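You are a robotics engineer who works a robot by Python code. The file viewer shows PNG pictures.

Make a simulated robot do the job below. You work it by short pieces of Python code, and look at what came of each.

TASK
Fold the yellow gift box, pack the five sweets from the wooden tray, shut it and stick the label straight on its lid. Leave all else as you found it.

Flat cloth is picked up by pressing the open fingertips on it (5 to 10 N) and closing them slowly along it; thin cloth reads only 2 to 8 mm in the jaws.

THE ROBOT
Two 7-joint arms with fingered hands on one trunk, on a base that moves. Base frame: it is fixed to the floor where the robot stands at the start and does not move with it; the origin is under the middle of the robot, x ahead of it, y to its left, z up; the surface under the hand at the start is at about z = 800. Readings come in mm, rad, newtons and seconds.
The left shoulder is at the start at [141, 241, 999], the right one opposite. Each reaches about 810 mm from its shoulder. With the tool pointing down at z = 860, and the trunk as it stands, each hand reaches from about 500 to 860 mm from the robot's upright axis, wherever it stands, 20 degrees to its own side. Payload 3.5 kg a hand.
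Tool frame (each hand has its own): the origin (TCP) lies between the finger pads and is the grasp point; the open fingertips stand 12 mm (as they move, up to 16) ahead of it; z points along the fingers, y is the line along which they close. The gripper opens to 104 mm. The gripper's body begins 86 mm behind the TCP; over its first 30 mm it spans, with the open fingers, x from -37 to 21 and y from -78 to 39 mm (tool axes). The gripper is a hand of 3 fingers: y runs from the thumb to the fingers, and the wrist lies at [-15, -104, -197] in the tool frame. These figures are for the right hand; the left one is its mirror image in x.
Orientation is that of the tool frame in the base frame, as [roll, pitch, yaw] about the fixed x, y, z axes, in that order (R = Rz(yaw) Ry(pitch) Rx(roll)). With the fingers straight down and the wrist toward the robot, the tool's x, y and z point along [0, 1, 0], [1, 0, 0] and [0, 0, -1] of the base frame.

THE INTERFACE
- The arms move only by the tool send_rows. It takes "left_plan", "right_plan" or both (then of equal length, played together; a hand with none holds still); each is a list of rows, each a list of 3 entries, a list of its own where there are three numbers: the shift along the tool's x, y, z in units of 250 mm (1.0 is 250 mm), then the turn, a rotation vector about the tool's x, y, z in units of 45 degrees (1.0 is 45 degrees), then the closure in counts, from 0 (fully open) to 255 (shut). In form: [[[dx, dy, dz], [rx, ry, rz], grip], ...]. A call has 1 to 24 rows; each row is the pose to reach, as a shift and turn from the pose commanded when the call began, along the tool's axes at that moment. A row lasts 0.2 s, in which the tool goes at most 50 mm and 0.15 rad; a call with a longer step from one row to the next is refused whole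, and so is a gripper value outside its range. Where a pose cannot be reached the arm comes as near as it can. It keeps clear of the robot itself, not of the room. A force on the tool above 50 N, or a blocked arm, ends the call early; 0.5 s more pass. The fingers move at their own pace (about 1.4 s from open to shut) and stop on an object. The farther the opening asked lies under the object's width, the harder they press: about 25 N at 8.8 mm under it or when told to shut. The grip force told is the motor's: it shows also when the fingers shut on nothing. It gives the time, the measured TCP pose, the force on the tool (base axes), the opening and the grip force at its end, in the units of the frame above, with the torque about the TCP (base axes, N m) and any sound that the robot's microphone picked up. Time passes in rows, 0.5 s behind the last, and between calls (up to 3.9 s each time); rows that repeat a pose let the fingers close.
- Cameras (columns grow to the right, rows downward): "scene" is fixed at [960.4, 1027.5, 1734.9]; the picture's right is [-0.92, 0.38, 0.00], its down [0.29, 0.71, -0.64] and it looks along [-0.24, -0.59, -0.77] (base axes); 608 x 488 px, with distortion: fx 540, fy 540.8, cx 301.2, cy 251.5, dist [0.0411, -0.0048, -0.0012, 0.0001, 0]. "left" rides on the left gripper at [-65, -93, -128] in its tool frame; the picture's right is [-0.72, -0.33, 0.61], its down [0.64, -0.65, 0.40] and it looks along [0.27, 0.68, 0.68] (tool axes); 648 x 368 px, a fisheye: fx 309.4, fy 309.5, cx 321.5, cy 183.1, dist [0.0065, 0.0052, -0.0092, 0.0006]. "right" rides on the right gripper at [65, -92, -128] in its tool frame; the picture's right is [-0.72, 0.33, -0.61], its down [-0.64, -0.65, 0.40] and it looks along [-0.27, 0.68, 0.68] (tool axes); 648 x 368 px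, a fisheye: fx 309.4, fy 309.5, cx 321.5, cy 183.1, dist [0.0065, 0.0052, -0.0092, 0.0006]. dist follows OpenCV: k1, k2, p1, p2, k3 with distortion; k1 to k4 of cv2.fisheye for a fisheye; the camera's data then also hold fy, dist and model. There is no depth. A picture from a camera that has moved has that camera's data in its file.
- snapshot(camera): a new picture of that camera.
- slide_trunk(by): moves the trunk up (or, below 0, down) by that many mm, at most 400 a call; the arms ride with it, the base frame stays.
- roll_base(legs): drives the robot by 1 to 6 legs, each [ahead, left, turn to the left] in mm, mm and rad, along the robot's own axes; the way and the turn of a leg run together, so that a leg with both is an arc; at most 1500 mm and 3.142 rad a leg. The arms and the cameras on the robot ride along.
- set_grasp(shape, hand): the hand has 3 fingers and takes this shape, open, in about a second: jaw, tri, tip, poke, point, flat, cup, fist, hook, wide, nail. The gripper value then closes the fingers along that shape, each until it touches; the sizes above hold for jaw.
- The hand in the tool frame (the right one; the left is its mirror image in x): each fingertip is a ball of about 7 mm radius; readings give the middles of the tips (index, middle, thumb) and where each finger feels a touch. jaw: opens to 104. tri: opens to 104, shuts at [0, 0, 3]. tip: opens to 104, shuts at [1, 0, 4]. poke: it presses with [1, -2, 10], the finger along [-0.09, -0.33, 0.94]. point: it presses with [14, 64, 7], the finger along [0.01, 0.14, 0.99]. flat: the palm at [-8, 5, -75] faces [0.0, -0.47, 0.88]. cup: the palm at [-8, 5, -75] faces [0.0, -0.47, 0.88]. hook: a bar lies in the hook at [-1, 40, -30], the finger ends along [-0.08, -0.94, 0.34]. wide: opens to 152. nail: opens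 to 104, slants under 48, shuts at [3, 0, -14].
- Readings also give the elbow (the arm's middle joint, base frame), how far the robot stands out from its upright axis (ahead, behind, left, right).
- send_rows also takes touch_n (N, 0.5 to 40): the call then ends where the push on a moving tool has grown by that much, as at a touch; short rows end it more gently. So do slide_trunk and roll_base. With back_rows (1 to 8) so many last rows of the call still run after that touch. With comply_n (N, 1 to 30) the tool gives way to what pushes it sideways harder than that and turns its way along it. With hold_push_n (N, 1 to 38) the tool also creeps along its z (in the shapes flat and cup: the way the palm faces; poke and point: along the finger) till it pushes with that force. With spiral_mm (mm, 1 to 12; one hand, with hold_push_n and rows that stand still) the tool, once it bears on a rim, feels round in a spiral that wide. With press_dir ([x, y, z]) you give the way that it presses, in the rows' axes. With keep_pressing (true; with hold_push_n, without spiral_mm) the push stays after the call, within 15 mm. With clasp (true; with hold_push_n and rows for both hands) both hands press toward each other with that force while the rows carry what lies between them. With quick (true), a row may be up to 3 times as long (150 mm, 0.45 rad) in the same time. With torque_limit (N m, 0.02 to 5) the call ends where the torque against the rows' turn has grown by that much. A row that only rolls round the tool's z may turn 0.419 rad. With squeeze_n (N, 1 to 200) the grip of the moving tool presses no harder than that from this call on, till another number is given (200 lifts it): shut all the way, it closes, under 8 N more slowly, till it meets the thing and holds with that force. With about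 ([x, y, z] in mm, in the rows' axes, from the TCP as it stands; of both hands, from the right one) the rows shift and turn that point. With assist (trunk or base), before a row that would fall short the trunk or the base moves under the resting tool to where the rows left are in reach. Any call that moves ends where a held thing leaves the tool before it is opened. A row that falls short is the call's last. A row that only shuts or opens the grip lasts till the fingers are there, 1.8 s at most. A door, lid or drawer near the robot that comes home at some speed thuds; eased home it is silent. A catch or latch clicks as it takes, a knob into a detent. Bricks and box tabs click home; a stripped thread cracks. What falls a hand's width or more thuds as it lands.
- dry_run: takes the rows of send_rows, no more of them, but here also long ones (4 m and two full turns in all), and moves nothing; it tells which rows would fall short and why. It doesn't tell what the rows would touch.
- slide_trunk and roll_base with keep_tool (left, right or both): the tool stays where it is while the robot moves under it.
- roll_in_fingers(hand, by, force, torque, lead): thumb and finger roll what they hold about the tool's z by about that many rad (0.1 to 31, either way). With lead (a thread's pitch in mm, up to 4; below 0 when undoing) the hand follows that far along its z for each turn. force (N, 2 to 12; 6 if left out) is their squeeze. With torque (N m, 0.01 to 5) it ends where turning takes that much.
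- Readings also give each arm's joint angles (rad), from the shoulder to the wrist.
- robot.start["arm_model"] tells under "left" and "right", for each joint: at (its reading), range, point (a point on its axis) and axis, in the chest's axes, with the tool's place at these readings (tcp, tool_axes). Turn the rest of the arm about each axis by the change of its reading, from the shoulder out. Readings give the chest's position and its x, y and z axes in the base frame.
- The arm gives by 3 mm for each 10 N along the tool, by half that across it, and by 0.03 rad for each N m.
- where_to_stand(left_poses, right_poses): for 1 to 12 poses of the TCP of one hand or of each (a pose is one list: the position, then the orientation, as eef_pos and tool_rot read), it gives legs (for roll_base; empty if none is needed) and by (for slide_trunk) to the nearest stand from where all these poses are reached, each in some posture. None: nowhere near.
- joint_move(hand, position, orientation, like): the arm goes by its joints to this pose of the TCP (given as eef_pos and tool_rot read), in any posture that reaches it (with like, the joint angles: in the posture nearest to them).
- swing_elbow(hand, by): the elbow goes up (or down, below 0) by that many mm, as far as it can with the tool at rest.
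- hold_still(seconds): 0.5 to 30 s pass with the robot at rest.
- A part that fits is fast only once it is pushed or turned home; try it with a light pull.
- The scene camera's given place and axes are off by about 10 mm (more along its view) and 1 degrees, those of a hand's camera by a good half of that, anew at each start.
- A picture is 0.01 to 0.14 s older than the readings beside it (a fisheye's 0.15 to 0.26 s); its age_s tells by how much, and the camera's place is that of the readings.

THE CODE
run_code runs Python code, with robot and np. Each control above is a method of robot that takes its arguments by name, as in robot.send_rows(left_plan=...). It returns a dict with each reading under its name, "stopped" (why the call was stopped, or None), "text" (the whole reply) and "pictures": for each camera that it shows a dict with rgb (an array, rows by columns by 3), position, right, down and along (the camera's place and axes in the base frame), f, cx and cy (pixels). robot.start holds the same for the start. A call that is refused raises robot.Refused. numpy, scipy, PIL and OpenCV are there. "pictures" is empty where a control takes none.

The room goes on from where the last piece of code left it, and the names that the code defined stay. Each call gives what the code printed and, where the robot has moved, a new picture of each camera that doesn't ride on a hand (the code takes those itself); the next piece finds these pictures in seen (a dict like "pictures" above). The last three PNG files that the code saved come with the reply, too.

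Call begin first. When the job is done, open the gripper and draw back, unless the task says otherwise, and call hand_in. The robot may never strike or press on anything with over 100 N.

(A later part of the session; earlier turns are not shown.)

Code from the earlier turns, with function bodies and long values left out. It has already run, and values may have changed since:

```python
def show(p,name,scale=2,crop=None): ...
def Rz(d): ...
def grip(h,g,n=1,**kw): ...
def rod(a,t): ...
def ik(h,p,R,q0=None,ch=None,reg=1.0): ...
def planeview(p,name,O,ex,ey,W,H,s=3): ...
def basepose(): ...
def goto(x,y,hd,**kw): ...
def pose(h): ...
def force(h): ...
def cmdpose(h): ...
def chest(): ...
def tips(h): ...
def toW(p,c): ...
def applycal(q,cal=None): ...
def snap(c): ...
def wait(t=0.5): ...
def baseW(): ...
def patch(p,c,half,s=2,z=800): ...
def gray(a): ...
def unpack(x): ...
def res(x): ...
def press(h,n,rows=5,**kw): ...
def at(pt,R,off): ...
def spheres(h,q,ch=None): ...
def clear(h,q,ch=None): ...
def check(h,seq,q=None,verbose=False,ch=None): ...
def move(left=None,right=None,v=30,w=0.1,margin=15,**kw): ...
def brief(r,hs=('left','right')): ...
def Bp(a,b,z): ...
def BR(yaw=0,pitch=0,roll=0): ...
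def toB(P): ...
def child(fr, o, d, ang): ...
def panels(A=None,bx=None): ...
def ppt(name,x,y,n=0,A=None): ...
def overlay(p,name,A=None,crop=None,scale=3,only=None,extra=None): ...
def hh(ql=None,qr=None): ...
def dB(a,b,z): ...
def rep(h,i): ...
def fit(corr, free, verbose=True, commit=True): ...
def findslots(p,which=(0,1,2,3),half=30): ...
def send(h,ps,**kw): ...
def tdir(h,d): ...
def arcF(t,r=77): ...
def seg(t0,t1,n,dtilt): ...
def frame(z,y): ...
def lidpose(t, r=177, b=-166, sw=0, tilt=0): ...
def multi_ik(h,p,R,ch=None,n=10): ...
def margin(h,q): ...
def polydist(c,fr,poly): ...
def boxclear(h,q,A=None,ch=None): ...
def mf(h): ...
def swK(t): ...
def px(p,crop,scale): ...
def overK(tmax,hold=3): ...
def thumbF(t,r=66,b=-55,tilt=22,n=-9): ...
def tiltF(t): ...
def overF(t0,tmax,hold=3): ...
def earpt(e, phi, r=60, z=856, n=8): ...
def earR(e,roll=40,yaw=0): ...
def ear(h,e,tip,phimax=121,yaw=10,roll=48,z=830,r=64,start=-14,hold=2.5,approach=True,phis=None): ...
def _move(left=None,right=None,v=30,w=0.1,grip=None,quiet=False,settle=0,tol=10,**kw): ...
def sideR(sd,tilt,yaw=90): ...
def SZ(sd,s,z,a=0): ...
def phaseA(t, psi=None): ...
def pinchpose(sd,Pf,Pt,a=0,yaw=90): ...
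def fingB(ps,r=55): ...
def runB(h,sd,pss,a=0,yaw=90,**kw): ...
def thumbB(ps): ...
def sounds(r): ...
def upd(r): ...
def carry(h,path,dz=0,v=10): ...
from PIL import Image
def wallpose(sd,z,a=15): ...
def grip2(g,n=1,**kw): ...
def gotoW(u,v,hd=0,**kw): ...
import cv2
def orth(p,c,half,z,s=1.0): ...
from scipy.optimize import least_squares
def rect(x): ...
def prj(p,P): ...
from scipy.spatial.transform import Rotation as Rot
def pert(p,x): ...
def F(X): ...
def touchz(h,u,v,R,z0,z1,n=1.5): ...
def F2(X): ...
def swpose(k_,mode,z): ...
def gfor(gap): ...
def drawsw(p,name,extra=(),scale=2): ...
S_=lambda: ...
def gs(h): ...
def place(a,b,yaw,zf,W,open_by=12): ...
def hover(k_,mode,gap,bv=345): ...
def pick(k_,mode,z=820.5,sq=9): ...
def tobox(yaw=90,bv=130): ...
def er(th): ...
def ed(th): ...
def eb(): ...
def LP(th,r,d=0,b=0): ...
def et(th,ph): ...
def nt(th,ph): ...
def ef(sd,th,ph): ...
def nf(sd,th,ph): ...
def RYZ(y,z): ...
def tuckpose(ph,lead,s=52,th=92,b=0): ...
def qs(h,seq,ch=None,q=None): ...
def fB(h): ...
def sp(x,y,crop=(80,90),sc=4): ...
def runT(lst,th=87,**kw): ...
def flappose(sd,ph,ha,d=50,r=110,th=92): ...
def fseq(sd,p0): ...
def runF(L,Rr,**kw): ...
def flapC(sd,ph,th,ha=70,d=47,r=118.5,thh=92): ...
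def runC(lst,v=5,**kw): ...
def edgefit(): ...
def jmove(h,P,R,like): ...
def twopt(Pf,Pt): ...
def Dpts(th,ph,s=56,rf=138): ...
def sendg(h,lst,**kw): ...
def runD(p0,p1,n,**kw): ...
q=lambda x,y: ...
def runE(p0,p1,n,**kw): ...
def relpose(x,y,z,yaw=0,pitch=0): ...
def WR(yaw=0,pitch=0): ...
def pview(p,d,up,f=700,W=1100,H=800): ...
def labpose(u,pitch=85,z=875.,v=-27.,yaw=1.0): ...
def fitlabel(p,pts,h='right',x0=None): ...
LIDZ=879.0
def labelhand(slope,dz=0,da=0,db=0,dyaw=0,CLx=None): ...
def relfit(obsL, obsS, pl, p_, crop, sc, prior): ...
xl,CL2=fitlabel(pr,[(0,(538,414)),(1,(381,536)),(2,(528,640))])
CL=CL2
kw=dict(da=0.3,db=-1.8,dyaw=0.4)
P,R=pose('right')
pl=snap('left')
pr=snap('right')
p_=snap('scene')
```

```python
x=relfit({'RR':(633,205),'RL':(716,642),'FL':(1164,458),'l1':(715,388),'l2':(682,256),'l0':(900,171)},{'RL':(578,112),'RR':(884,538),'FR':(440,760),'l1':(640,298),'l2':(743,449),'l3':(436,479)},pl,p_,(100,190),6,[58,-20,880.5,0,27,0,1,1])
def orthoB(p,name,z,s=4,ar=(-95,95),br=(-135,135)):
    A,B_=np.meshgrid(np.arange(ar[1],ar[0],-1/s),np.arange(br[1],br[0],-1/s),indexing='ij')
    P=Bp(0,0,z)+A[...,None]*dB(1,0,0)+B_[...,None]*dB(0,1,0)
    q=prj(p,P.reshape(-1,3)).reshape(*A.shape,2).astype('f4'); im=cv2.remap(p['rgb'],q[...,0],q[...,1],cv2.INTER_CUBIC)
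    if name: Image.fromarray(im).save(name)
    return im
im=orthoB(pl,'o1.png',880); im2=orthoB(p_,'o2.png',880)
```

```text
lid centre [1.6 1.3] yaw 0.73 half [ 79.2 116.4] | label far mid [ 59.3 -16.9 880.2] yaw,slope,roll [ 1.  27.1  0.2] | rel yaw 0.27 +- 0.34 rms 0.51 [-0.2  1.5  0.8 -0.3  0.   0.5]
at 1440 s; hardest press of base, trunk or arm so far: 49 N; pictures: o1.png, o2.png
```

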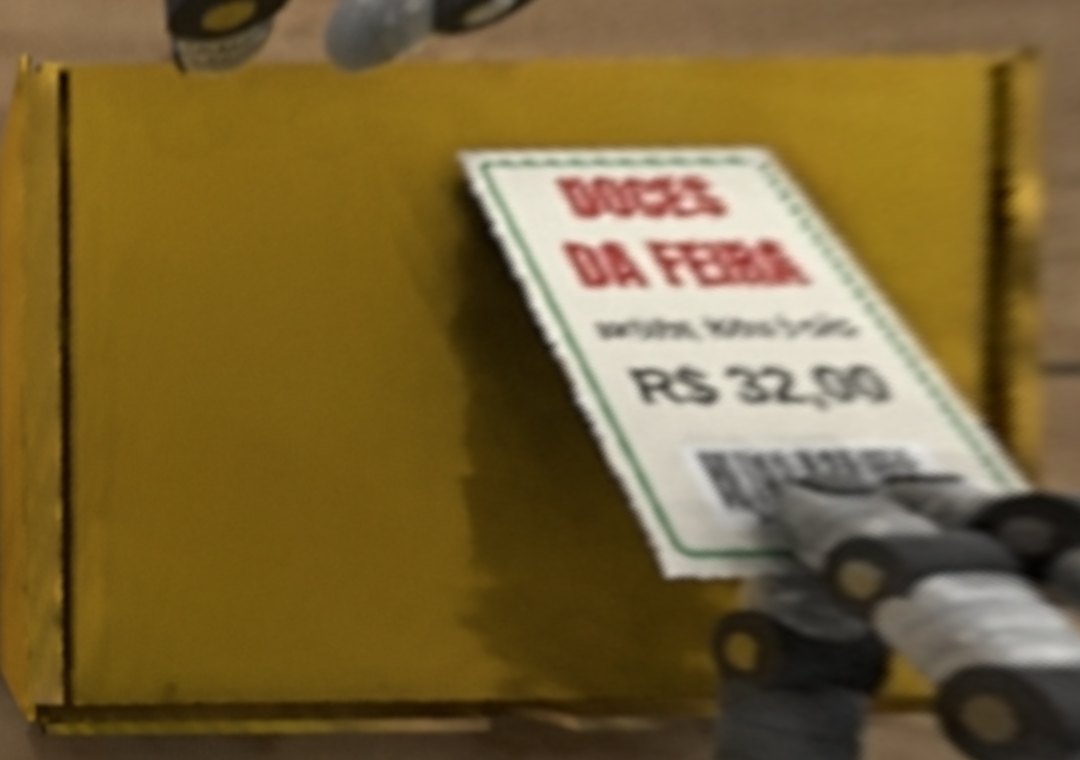

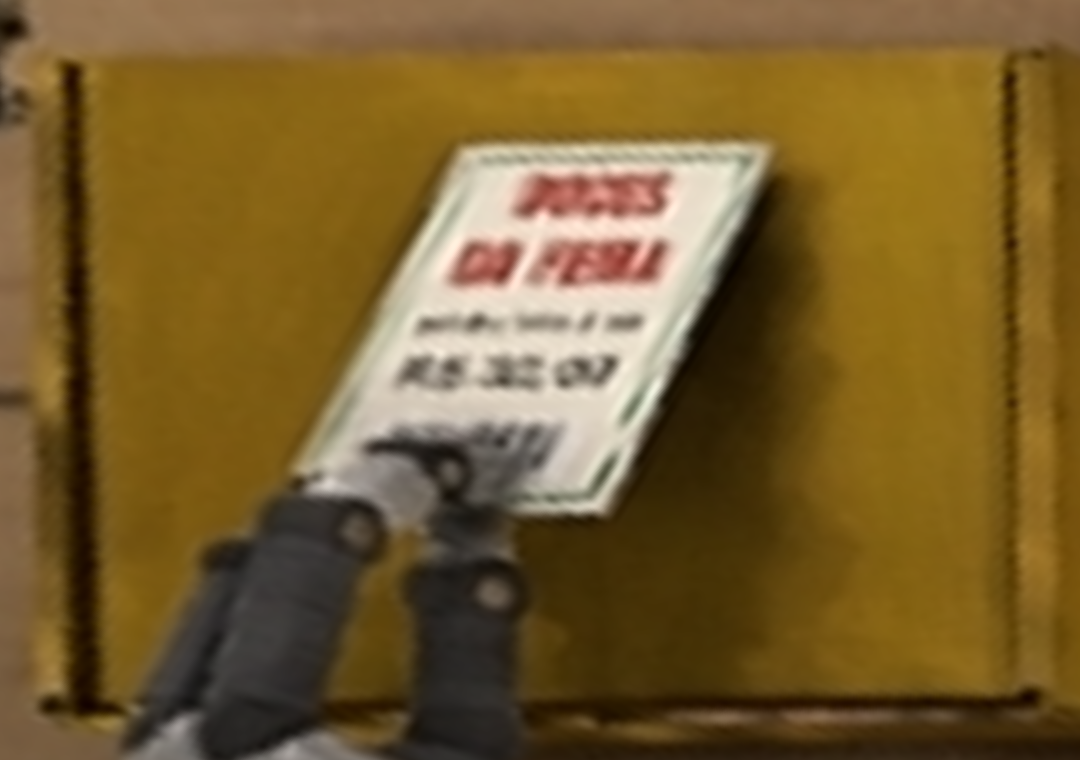

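```python
P27,R27=labelhand(27,0,**kw)
pin=np.array([-1,0,3.3]); farW=P27+R27@((CL[1]+CL[2])/2); v0=P27+R27@pin-farW; Lp=np.linalg.norm(v0); print(Lp,np.degrees(np.arcsin(v0[2]/Lp)))
def lowpose(sl,R=R27):
    va=v0-eb()*(v0@eb()); La=np.linalg.norm(va); s_=np.radians(sl)
    return farW+eb()*(v0@eb())+dB(-La*np.cos(s_),0,La*np.sin(s_))-R@pin,R
move(right=[lowpose(s_) for s_ in [26.5,25,23,21]],v=2,quiet=True,squeeze_n=7); print(gs('right'),[toB(t).round(0) for t in tips('right')])
move(right=[lowpose(s_) for s_ in [19,17,15]],v=2,quiet=True); print(gs('right'),[toB(t).round(0) for t in tips('right')]); wait(0.7)
pl=snap('left'); show(pl,'l.png',scale=2); im=orthoB(pl,'o1.png',880)
pr=snap('right'); show(pr,'r.png',scale=2)
```

```text
104.95961321028761 26.948530231715857
(0.0, 7.5, array([ 0.7, -0.4,  0.1])) [array([-39., -14., 922.]), array([-38., -31., 922.]), array([-44., -18., 912.])]
(0.0, 6.8, array([-0. ,  0.5,  0.5])) [array([-40., -14., 910.]), array([-40., -30., 910.]), array([-44., -18., 900.])]
at 1445 s; hardest press of base, trunk or arm so far: 49 N; pictures: scene, l.png, o1.png, r.png
```

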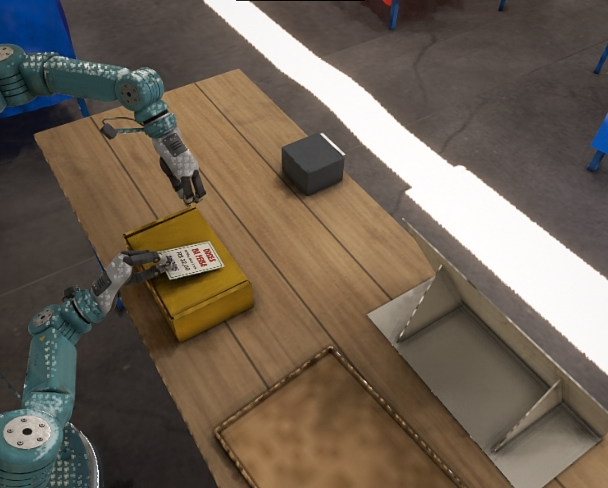

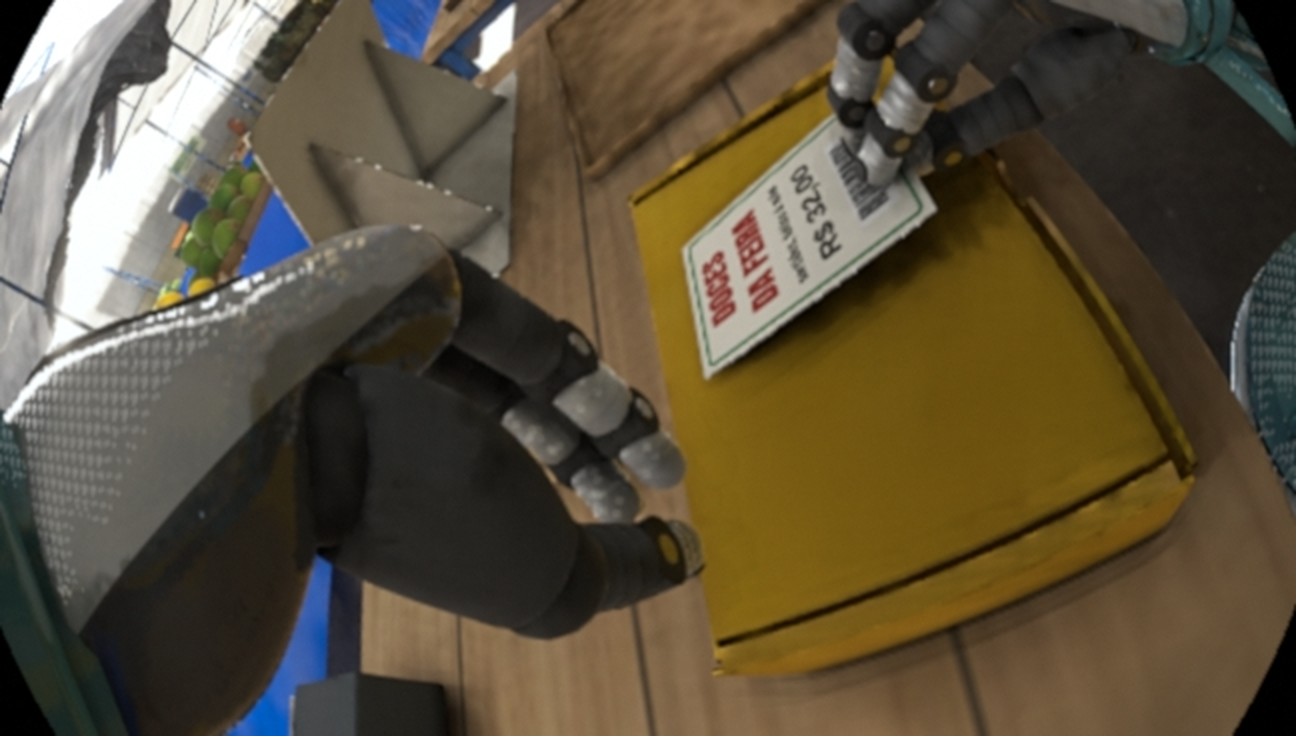

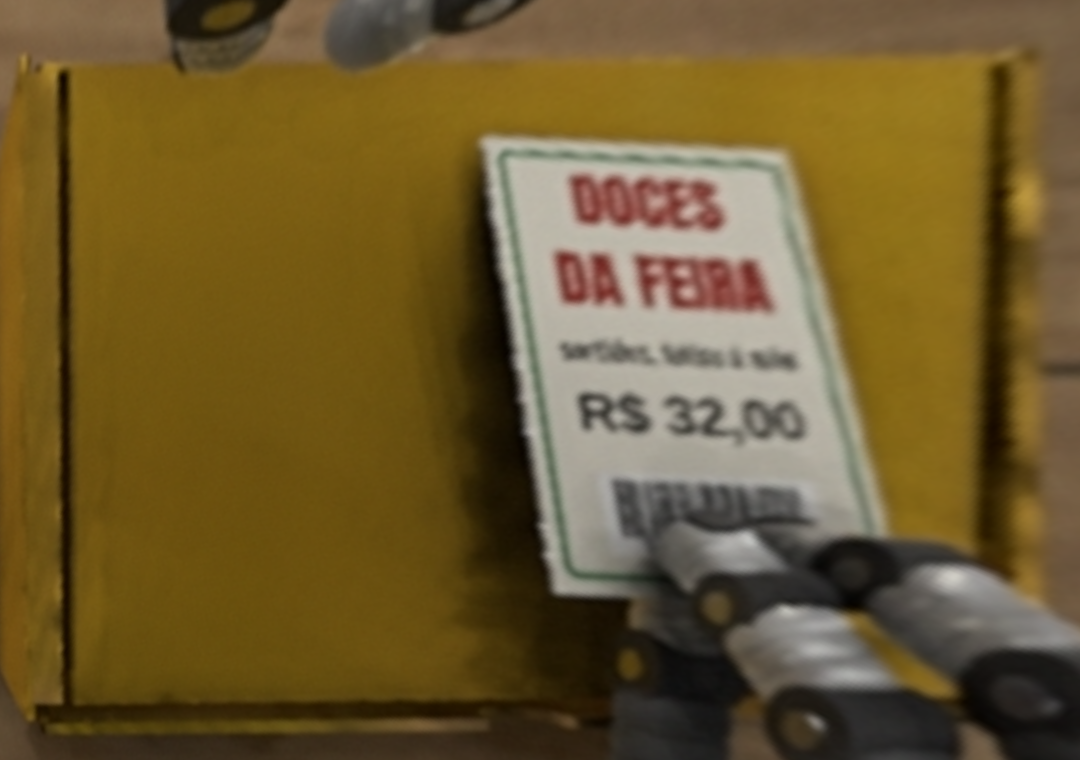

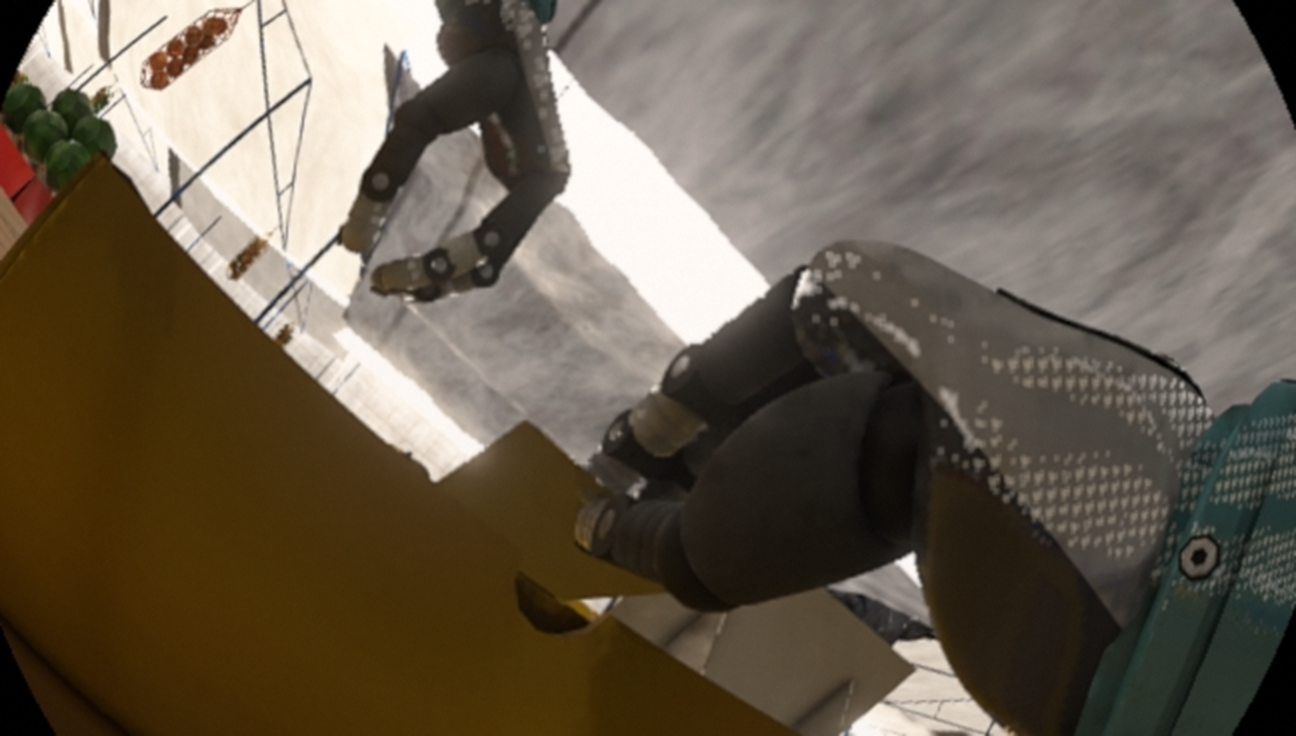

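```python
P,R=lowpose(15); pw=P+R@pin
def turnabout(P,R,pw,deg):
    Q=Rz(deg); return pw+Q@(P-pw),Q@R
grip('right',255,2,squeeze_n=12)
cur=turnabout(P,R,pw,3.2)
move(right=cur,v=2,w=0.012,quiet=True); wait(0.7)
pl=snap('left'); im=orthoB(pl,'o1.png',880); p_=snap('scene'); orthoB(p_,'o2.png',880); print(gs('right'))
```

```text
(0.0, 11.8, array([-0.3,  1. ,  0.1]))
at 1447 s; hardest press of base, trunk or arm so far: 49 N; pictures: scene, o1.png, o2.png
```

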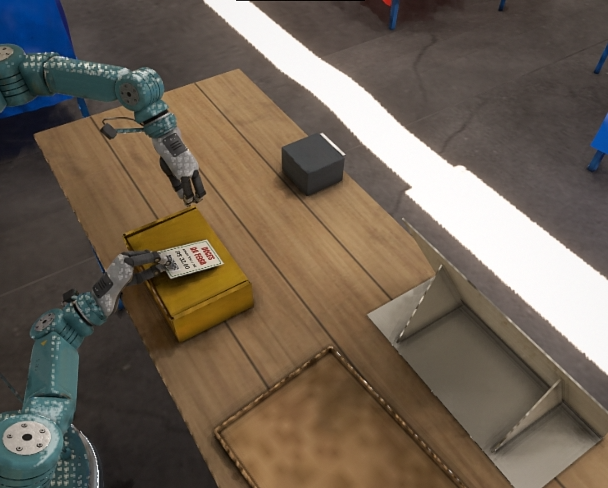

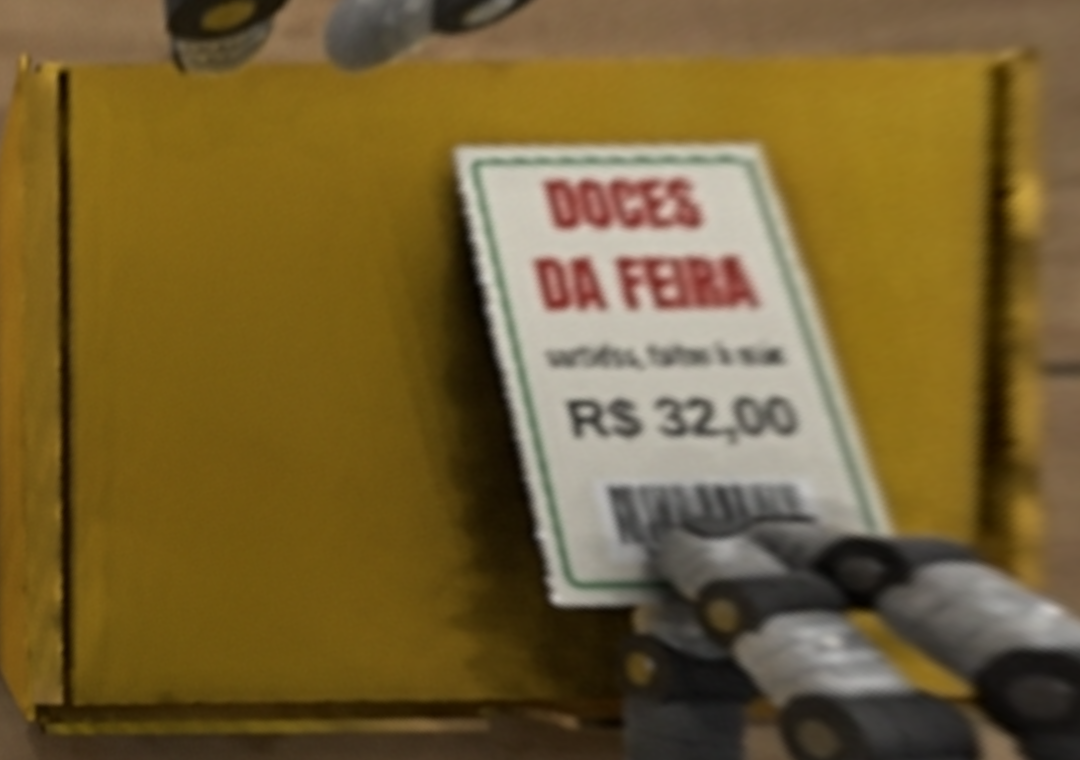

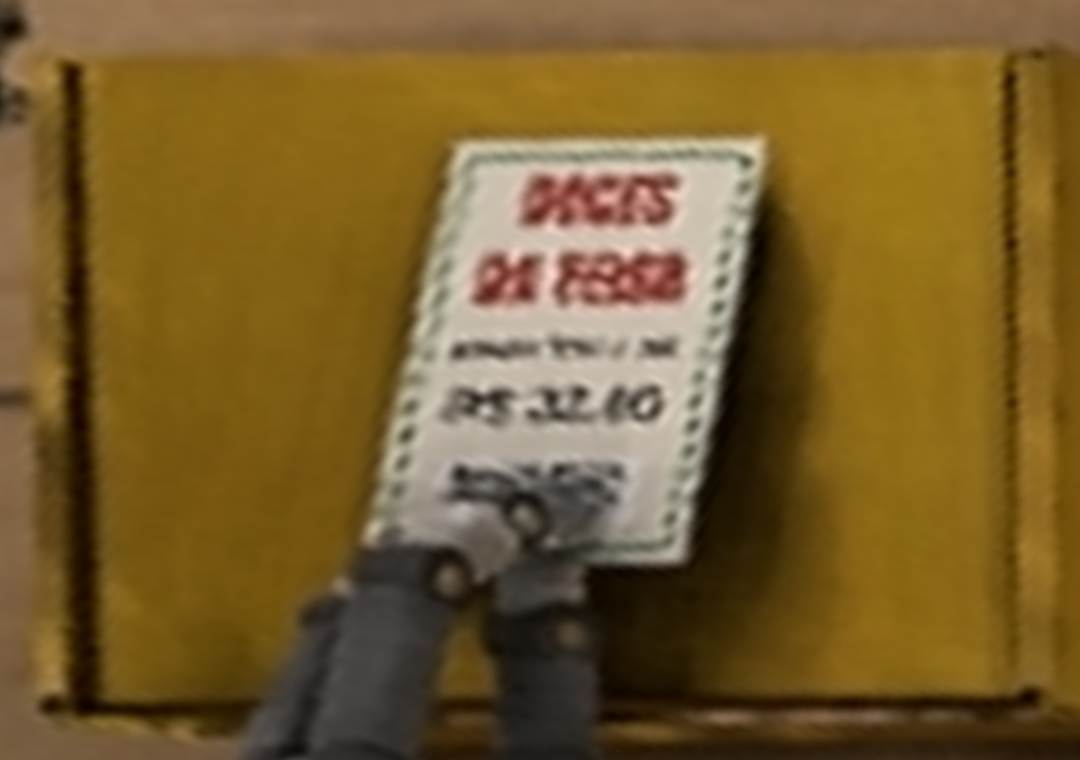

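```python
grip('left',gfor(32),1)
Rl=BR(-83,0)
move(left=(Bp(52,-17,925),Rl),v=20,w=0.08,quiet=True)
move(left=(Bp(52,-17,899),Rl),v=8,quiet=True)
print([toB(t).round(1) for t in tips('left')])
P,R=pose('left'); t=[toB(x) for x in tips('left')]
da=47-(t[0][0]+t[2][0])/2
move(left=(Bp(52+da,-17,896),Rl),v=2,quiet=True)
for z in [894.5,893.3,892.2,891.2,890.2]:
    move(left=(Bp(52+da,-17,z),Rl),v=2,quiet=True); tt=S_().get('left_touch')
    print(z,[toB(x).round(1).tolist() for x in tips('left')],fB('left'),tt and [x is not None for x in tt])
    if fB('left')[2]>2.2: break
wait(0.7); pl=snap('left'); im=orthoB(pl,'o1.png',880); show(pl,'l.png',scale=2); p_=snap('scene'); orthoB(p_,'o2.png',880)
```

```text
[array([ 47.8, -40.9, 895. ]), array([ 65.2, -39.1, 895.8]), array([ 49. ,   6.7, 895.2])]
894.5 [[45.7, -41.5, 894.2], [63.1, -39.7, 895.1], [46.7, 7.4, 894.5]] [0.8 1.2 5.3] [True, False, True]
at 1454 s; hardest press of base, trunk or arm so far: 49 N; pictures: scene, o1.png, l.png, o2.png
```

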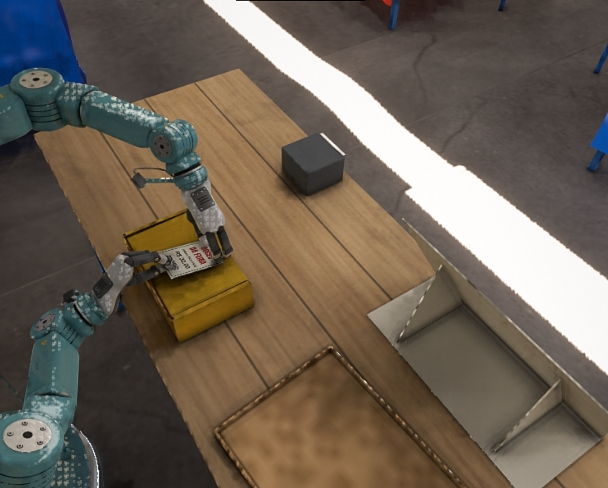

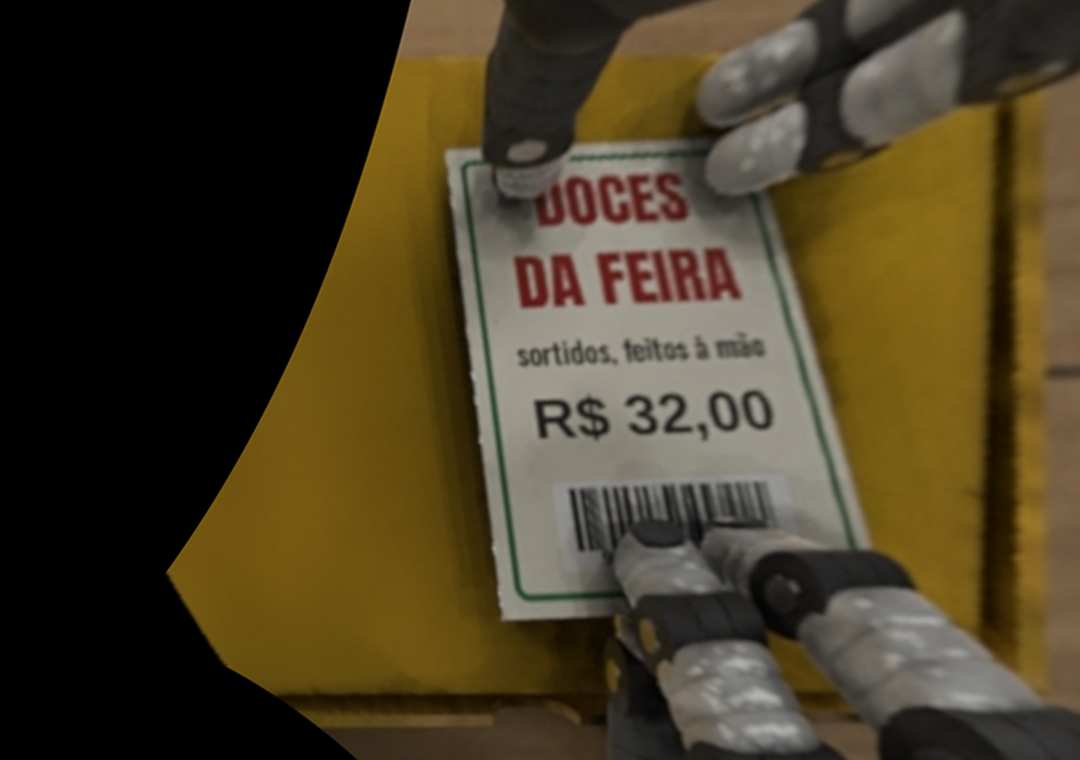

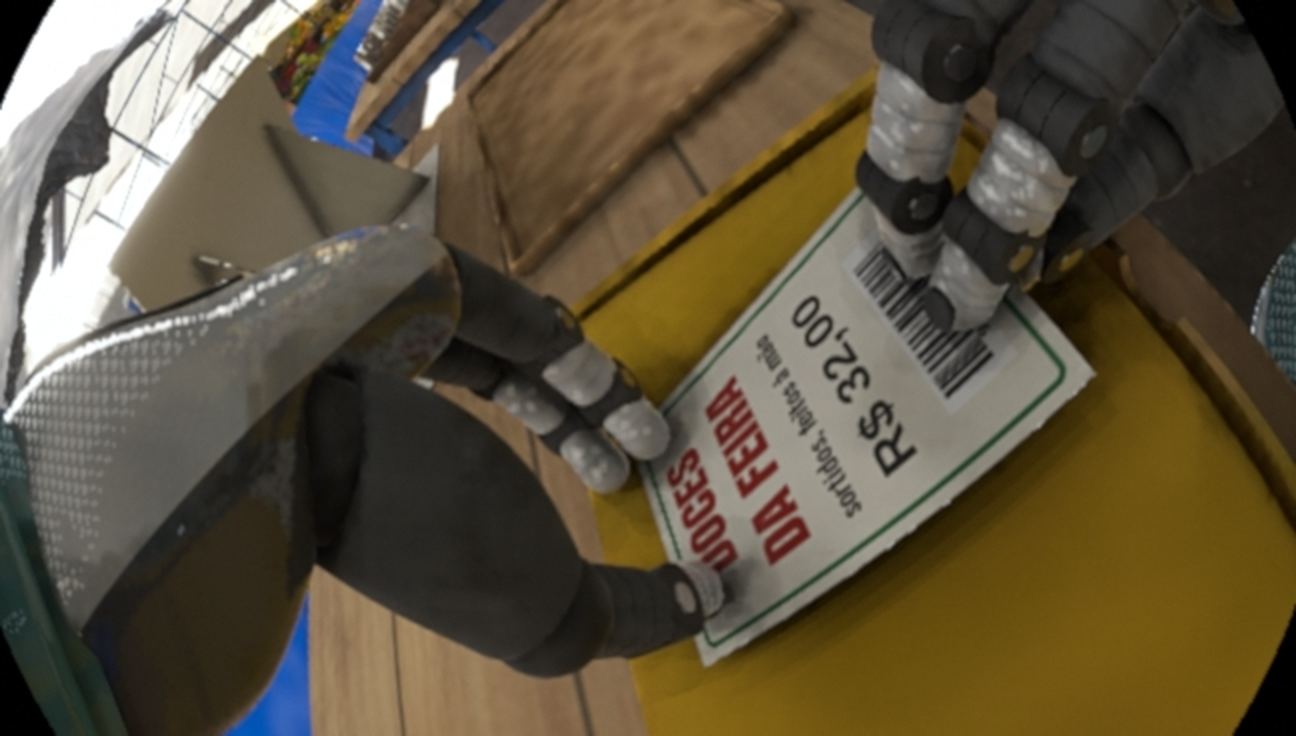

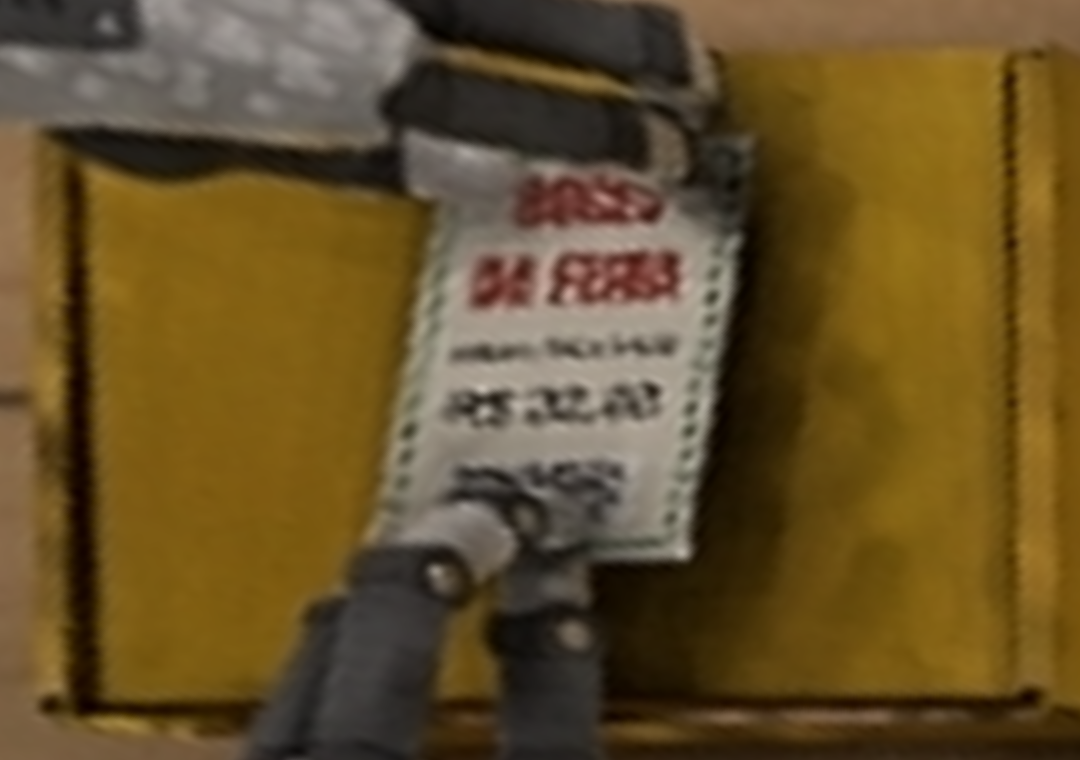

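```python
zl=894.5
move(left=(Bp(52+da,-17,902),Rl),v=2,quiet=True); wait(0.7)
def labelmeas(p,z=881.,show_=None):
    im=orthoB(p,show_,z).astype(float); s=4
    blue=im[...,2]; ratio=blue/(im[...,0]+1)
    m=(ratio>0.6)&(im.sum(2)>250)
    return im,m
pl=snap('left'); im=orthoB(pl,'o1.png',881); p_=snap('scene'); orthoB(p_,'o2.png',881); print(fB('left'),fB('right'))
```

```text
[1.  0.6 0.1] [-0.5  1.2  0.5]
at 1456 s; hardest press of base, trunk or arm so far: 49 N; pictures: scene, o1.png, o2.png
```

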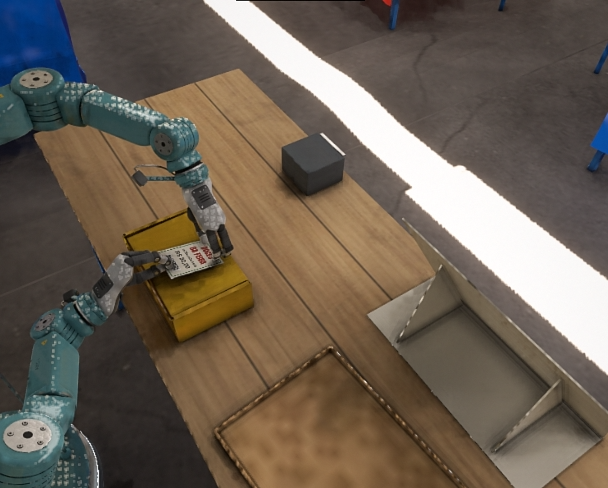

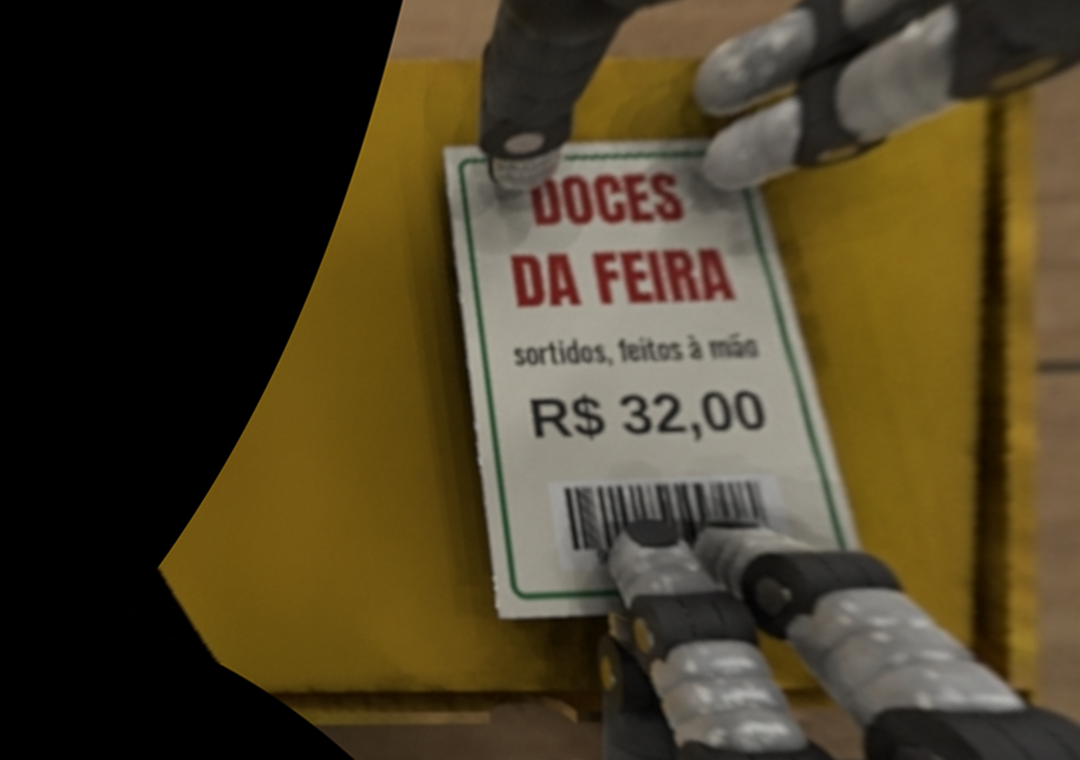

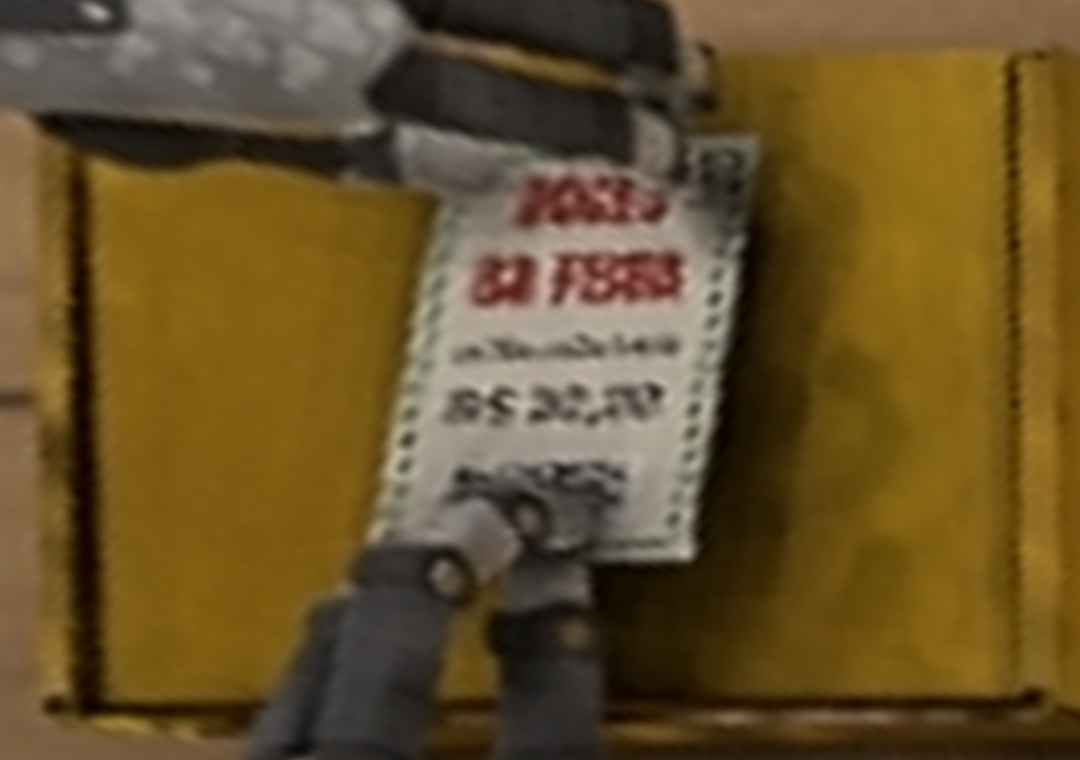

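```python
cur=turnabout(*cur,pw,-1.15)
move(right=cur,v=1,w=0.006,quiet=True); wait(0.7)
pl=snap('left'); orthoB(pl,'o2.png',881)
for z in [899,897.5,896.5,895.5,894.5]:
    move(left=(Bp(52+da,-17,z),Rl),v=1,quiet=True); tt=S_().get('left_touch')
    print(z,[toB(x).round(1).tolist() for x in tips('left')],fB('left'),tt and [x is not None for x in tt])
    if fB('left')[2]>2.5: break
wait(0.7); pl=snap('left'); im=orthoB(pl,'o1.png',881)
```

```text
899 [[46.9, -44.6, 894.6], [64.3, -42.1, 895.7], [48.1, 5.4, 896.2]] [ 0.4  0.3 -0.7] None
897.5 [[45.9, -41.2, 893.8], [63.3, -38.4, 894.8], [46.6, 8.9, 895.1]] [-0.  -0.1  0.1] None
896.5 [[48.5, -39.6, 891.5], [65.5, -38.8, 892.9], [48.8, 8.5, 893.1]] [0.  0.2 0.9] [False, False, True]
895.5 [[47.9, -40.8, 892.3], [64.8, -39.9, 893.8], [47.9, 7.4, 894.2]] [ 1.3 -0.   2.1] [True, False, False]
894.5 [[48.6, -44.5, 891.6], [65.1, -41.9, 892.3], [47.6, 4.1, 893.0]] [2.1 0.3 4.7] [True, False, True]
at 1463 s; hardest press of base, trunk or arm so far: 49 N; pictures: scene, o2.png, o1.png
```

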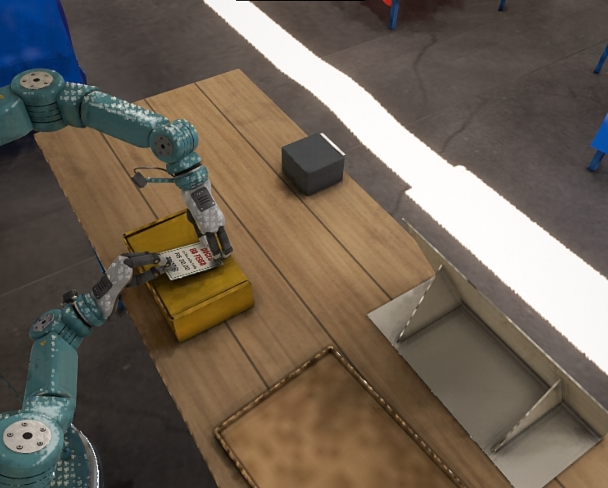

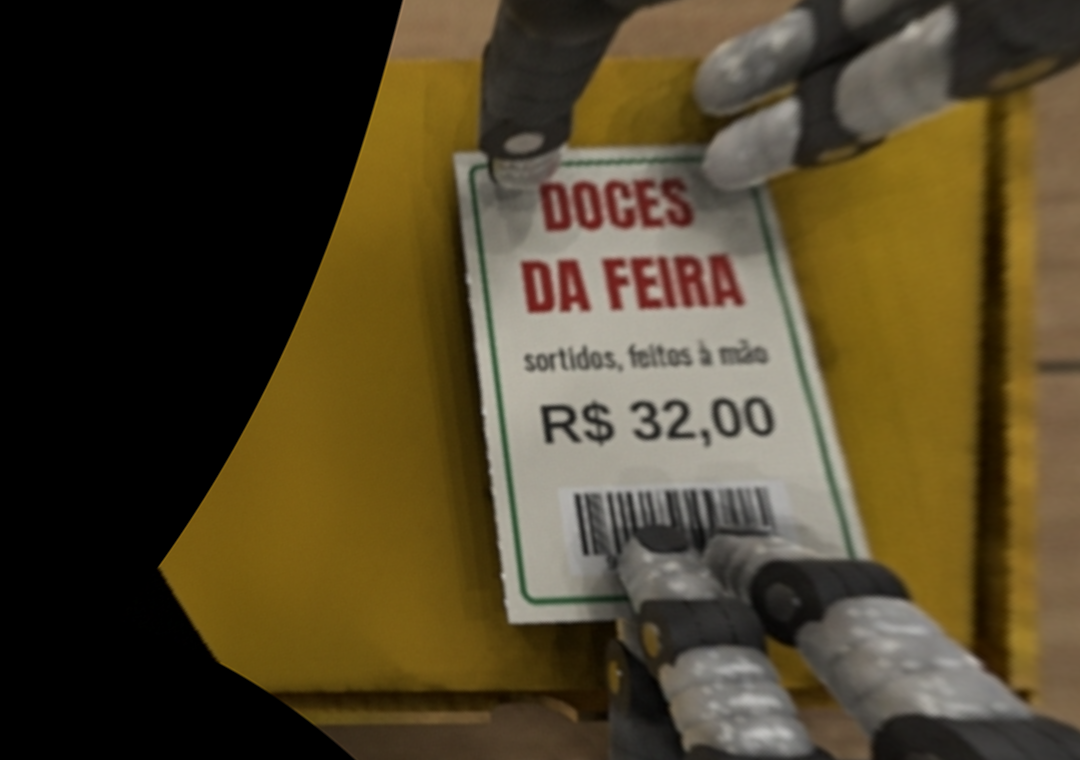

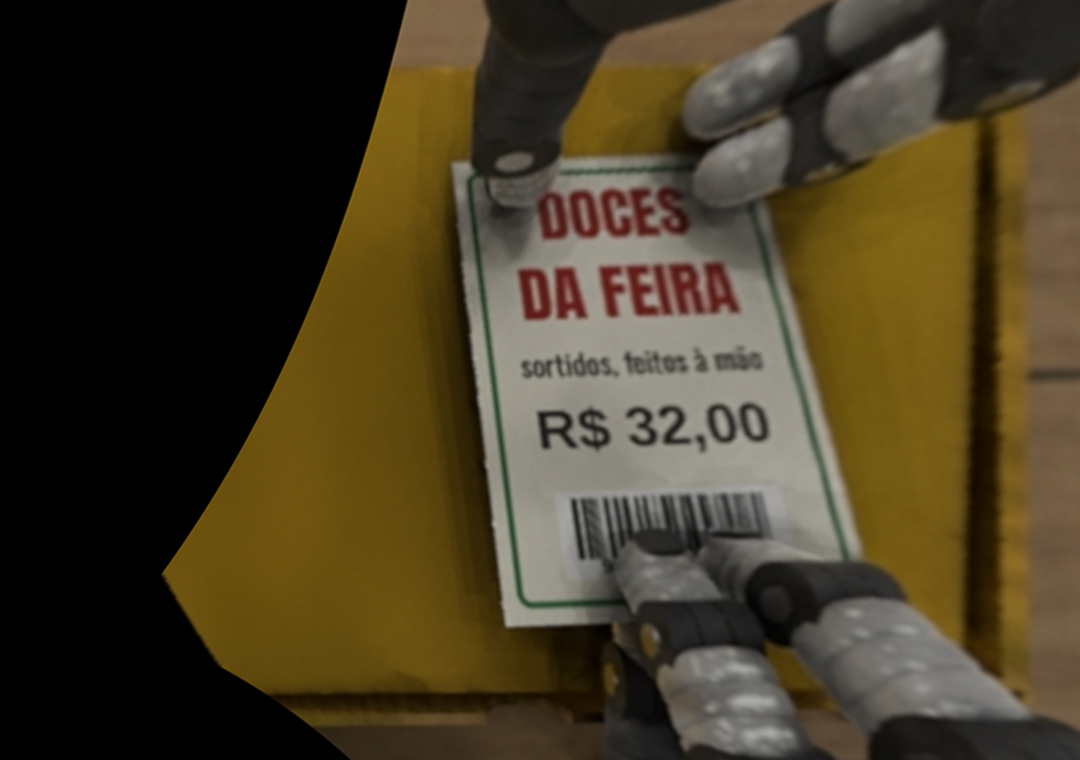

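```python
pl=snap('left'); pr=snap('right'); ps=snap('scene')
show(pl,'l.png',2); show(pr,'r.png',2)
orthoB(pl,'o1.png',881)
print(gs('left'),gs('right'),fB('left'),fB('right'))
print(toB(tips('left')).round(1),toB(tips('right')).round(1))
```

```text
(33.5, 0.0, array([-2.6,  0.6,  5.9])) (0.0, 12.2, array([ 2.4, -0.6,  0.3])) [ 2.6 -0.6  5.9] [-2.4  0.6  0.3]
[[ 48.6 -44.4 891.6]
 [ 65.  -41.8 892.3]
 [ 48.6   5.8 892.7]] [[-42.9 -14.1 910.6]
 [-42.2 -30.4 911.5]
 [-47.2 -20.2 901.3]]
at 1463 s; hardest press of base, trunk or arm so far: 49 N; pictures: l.png, r.png, o1.png
```

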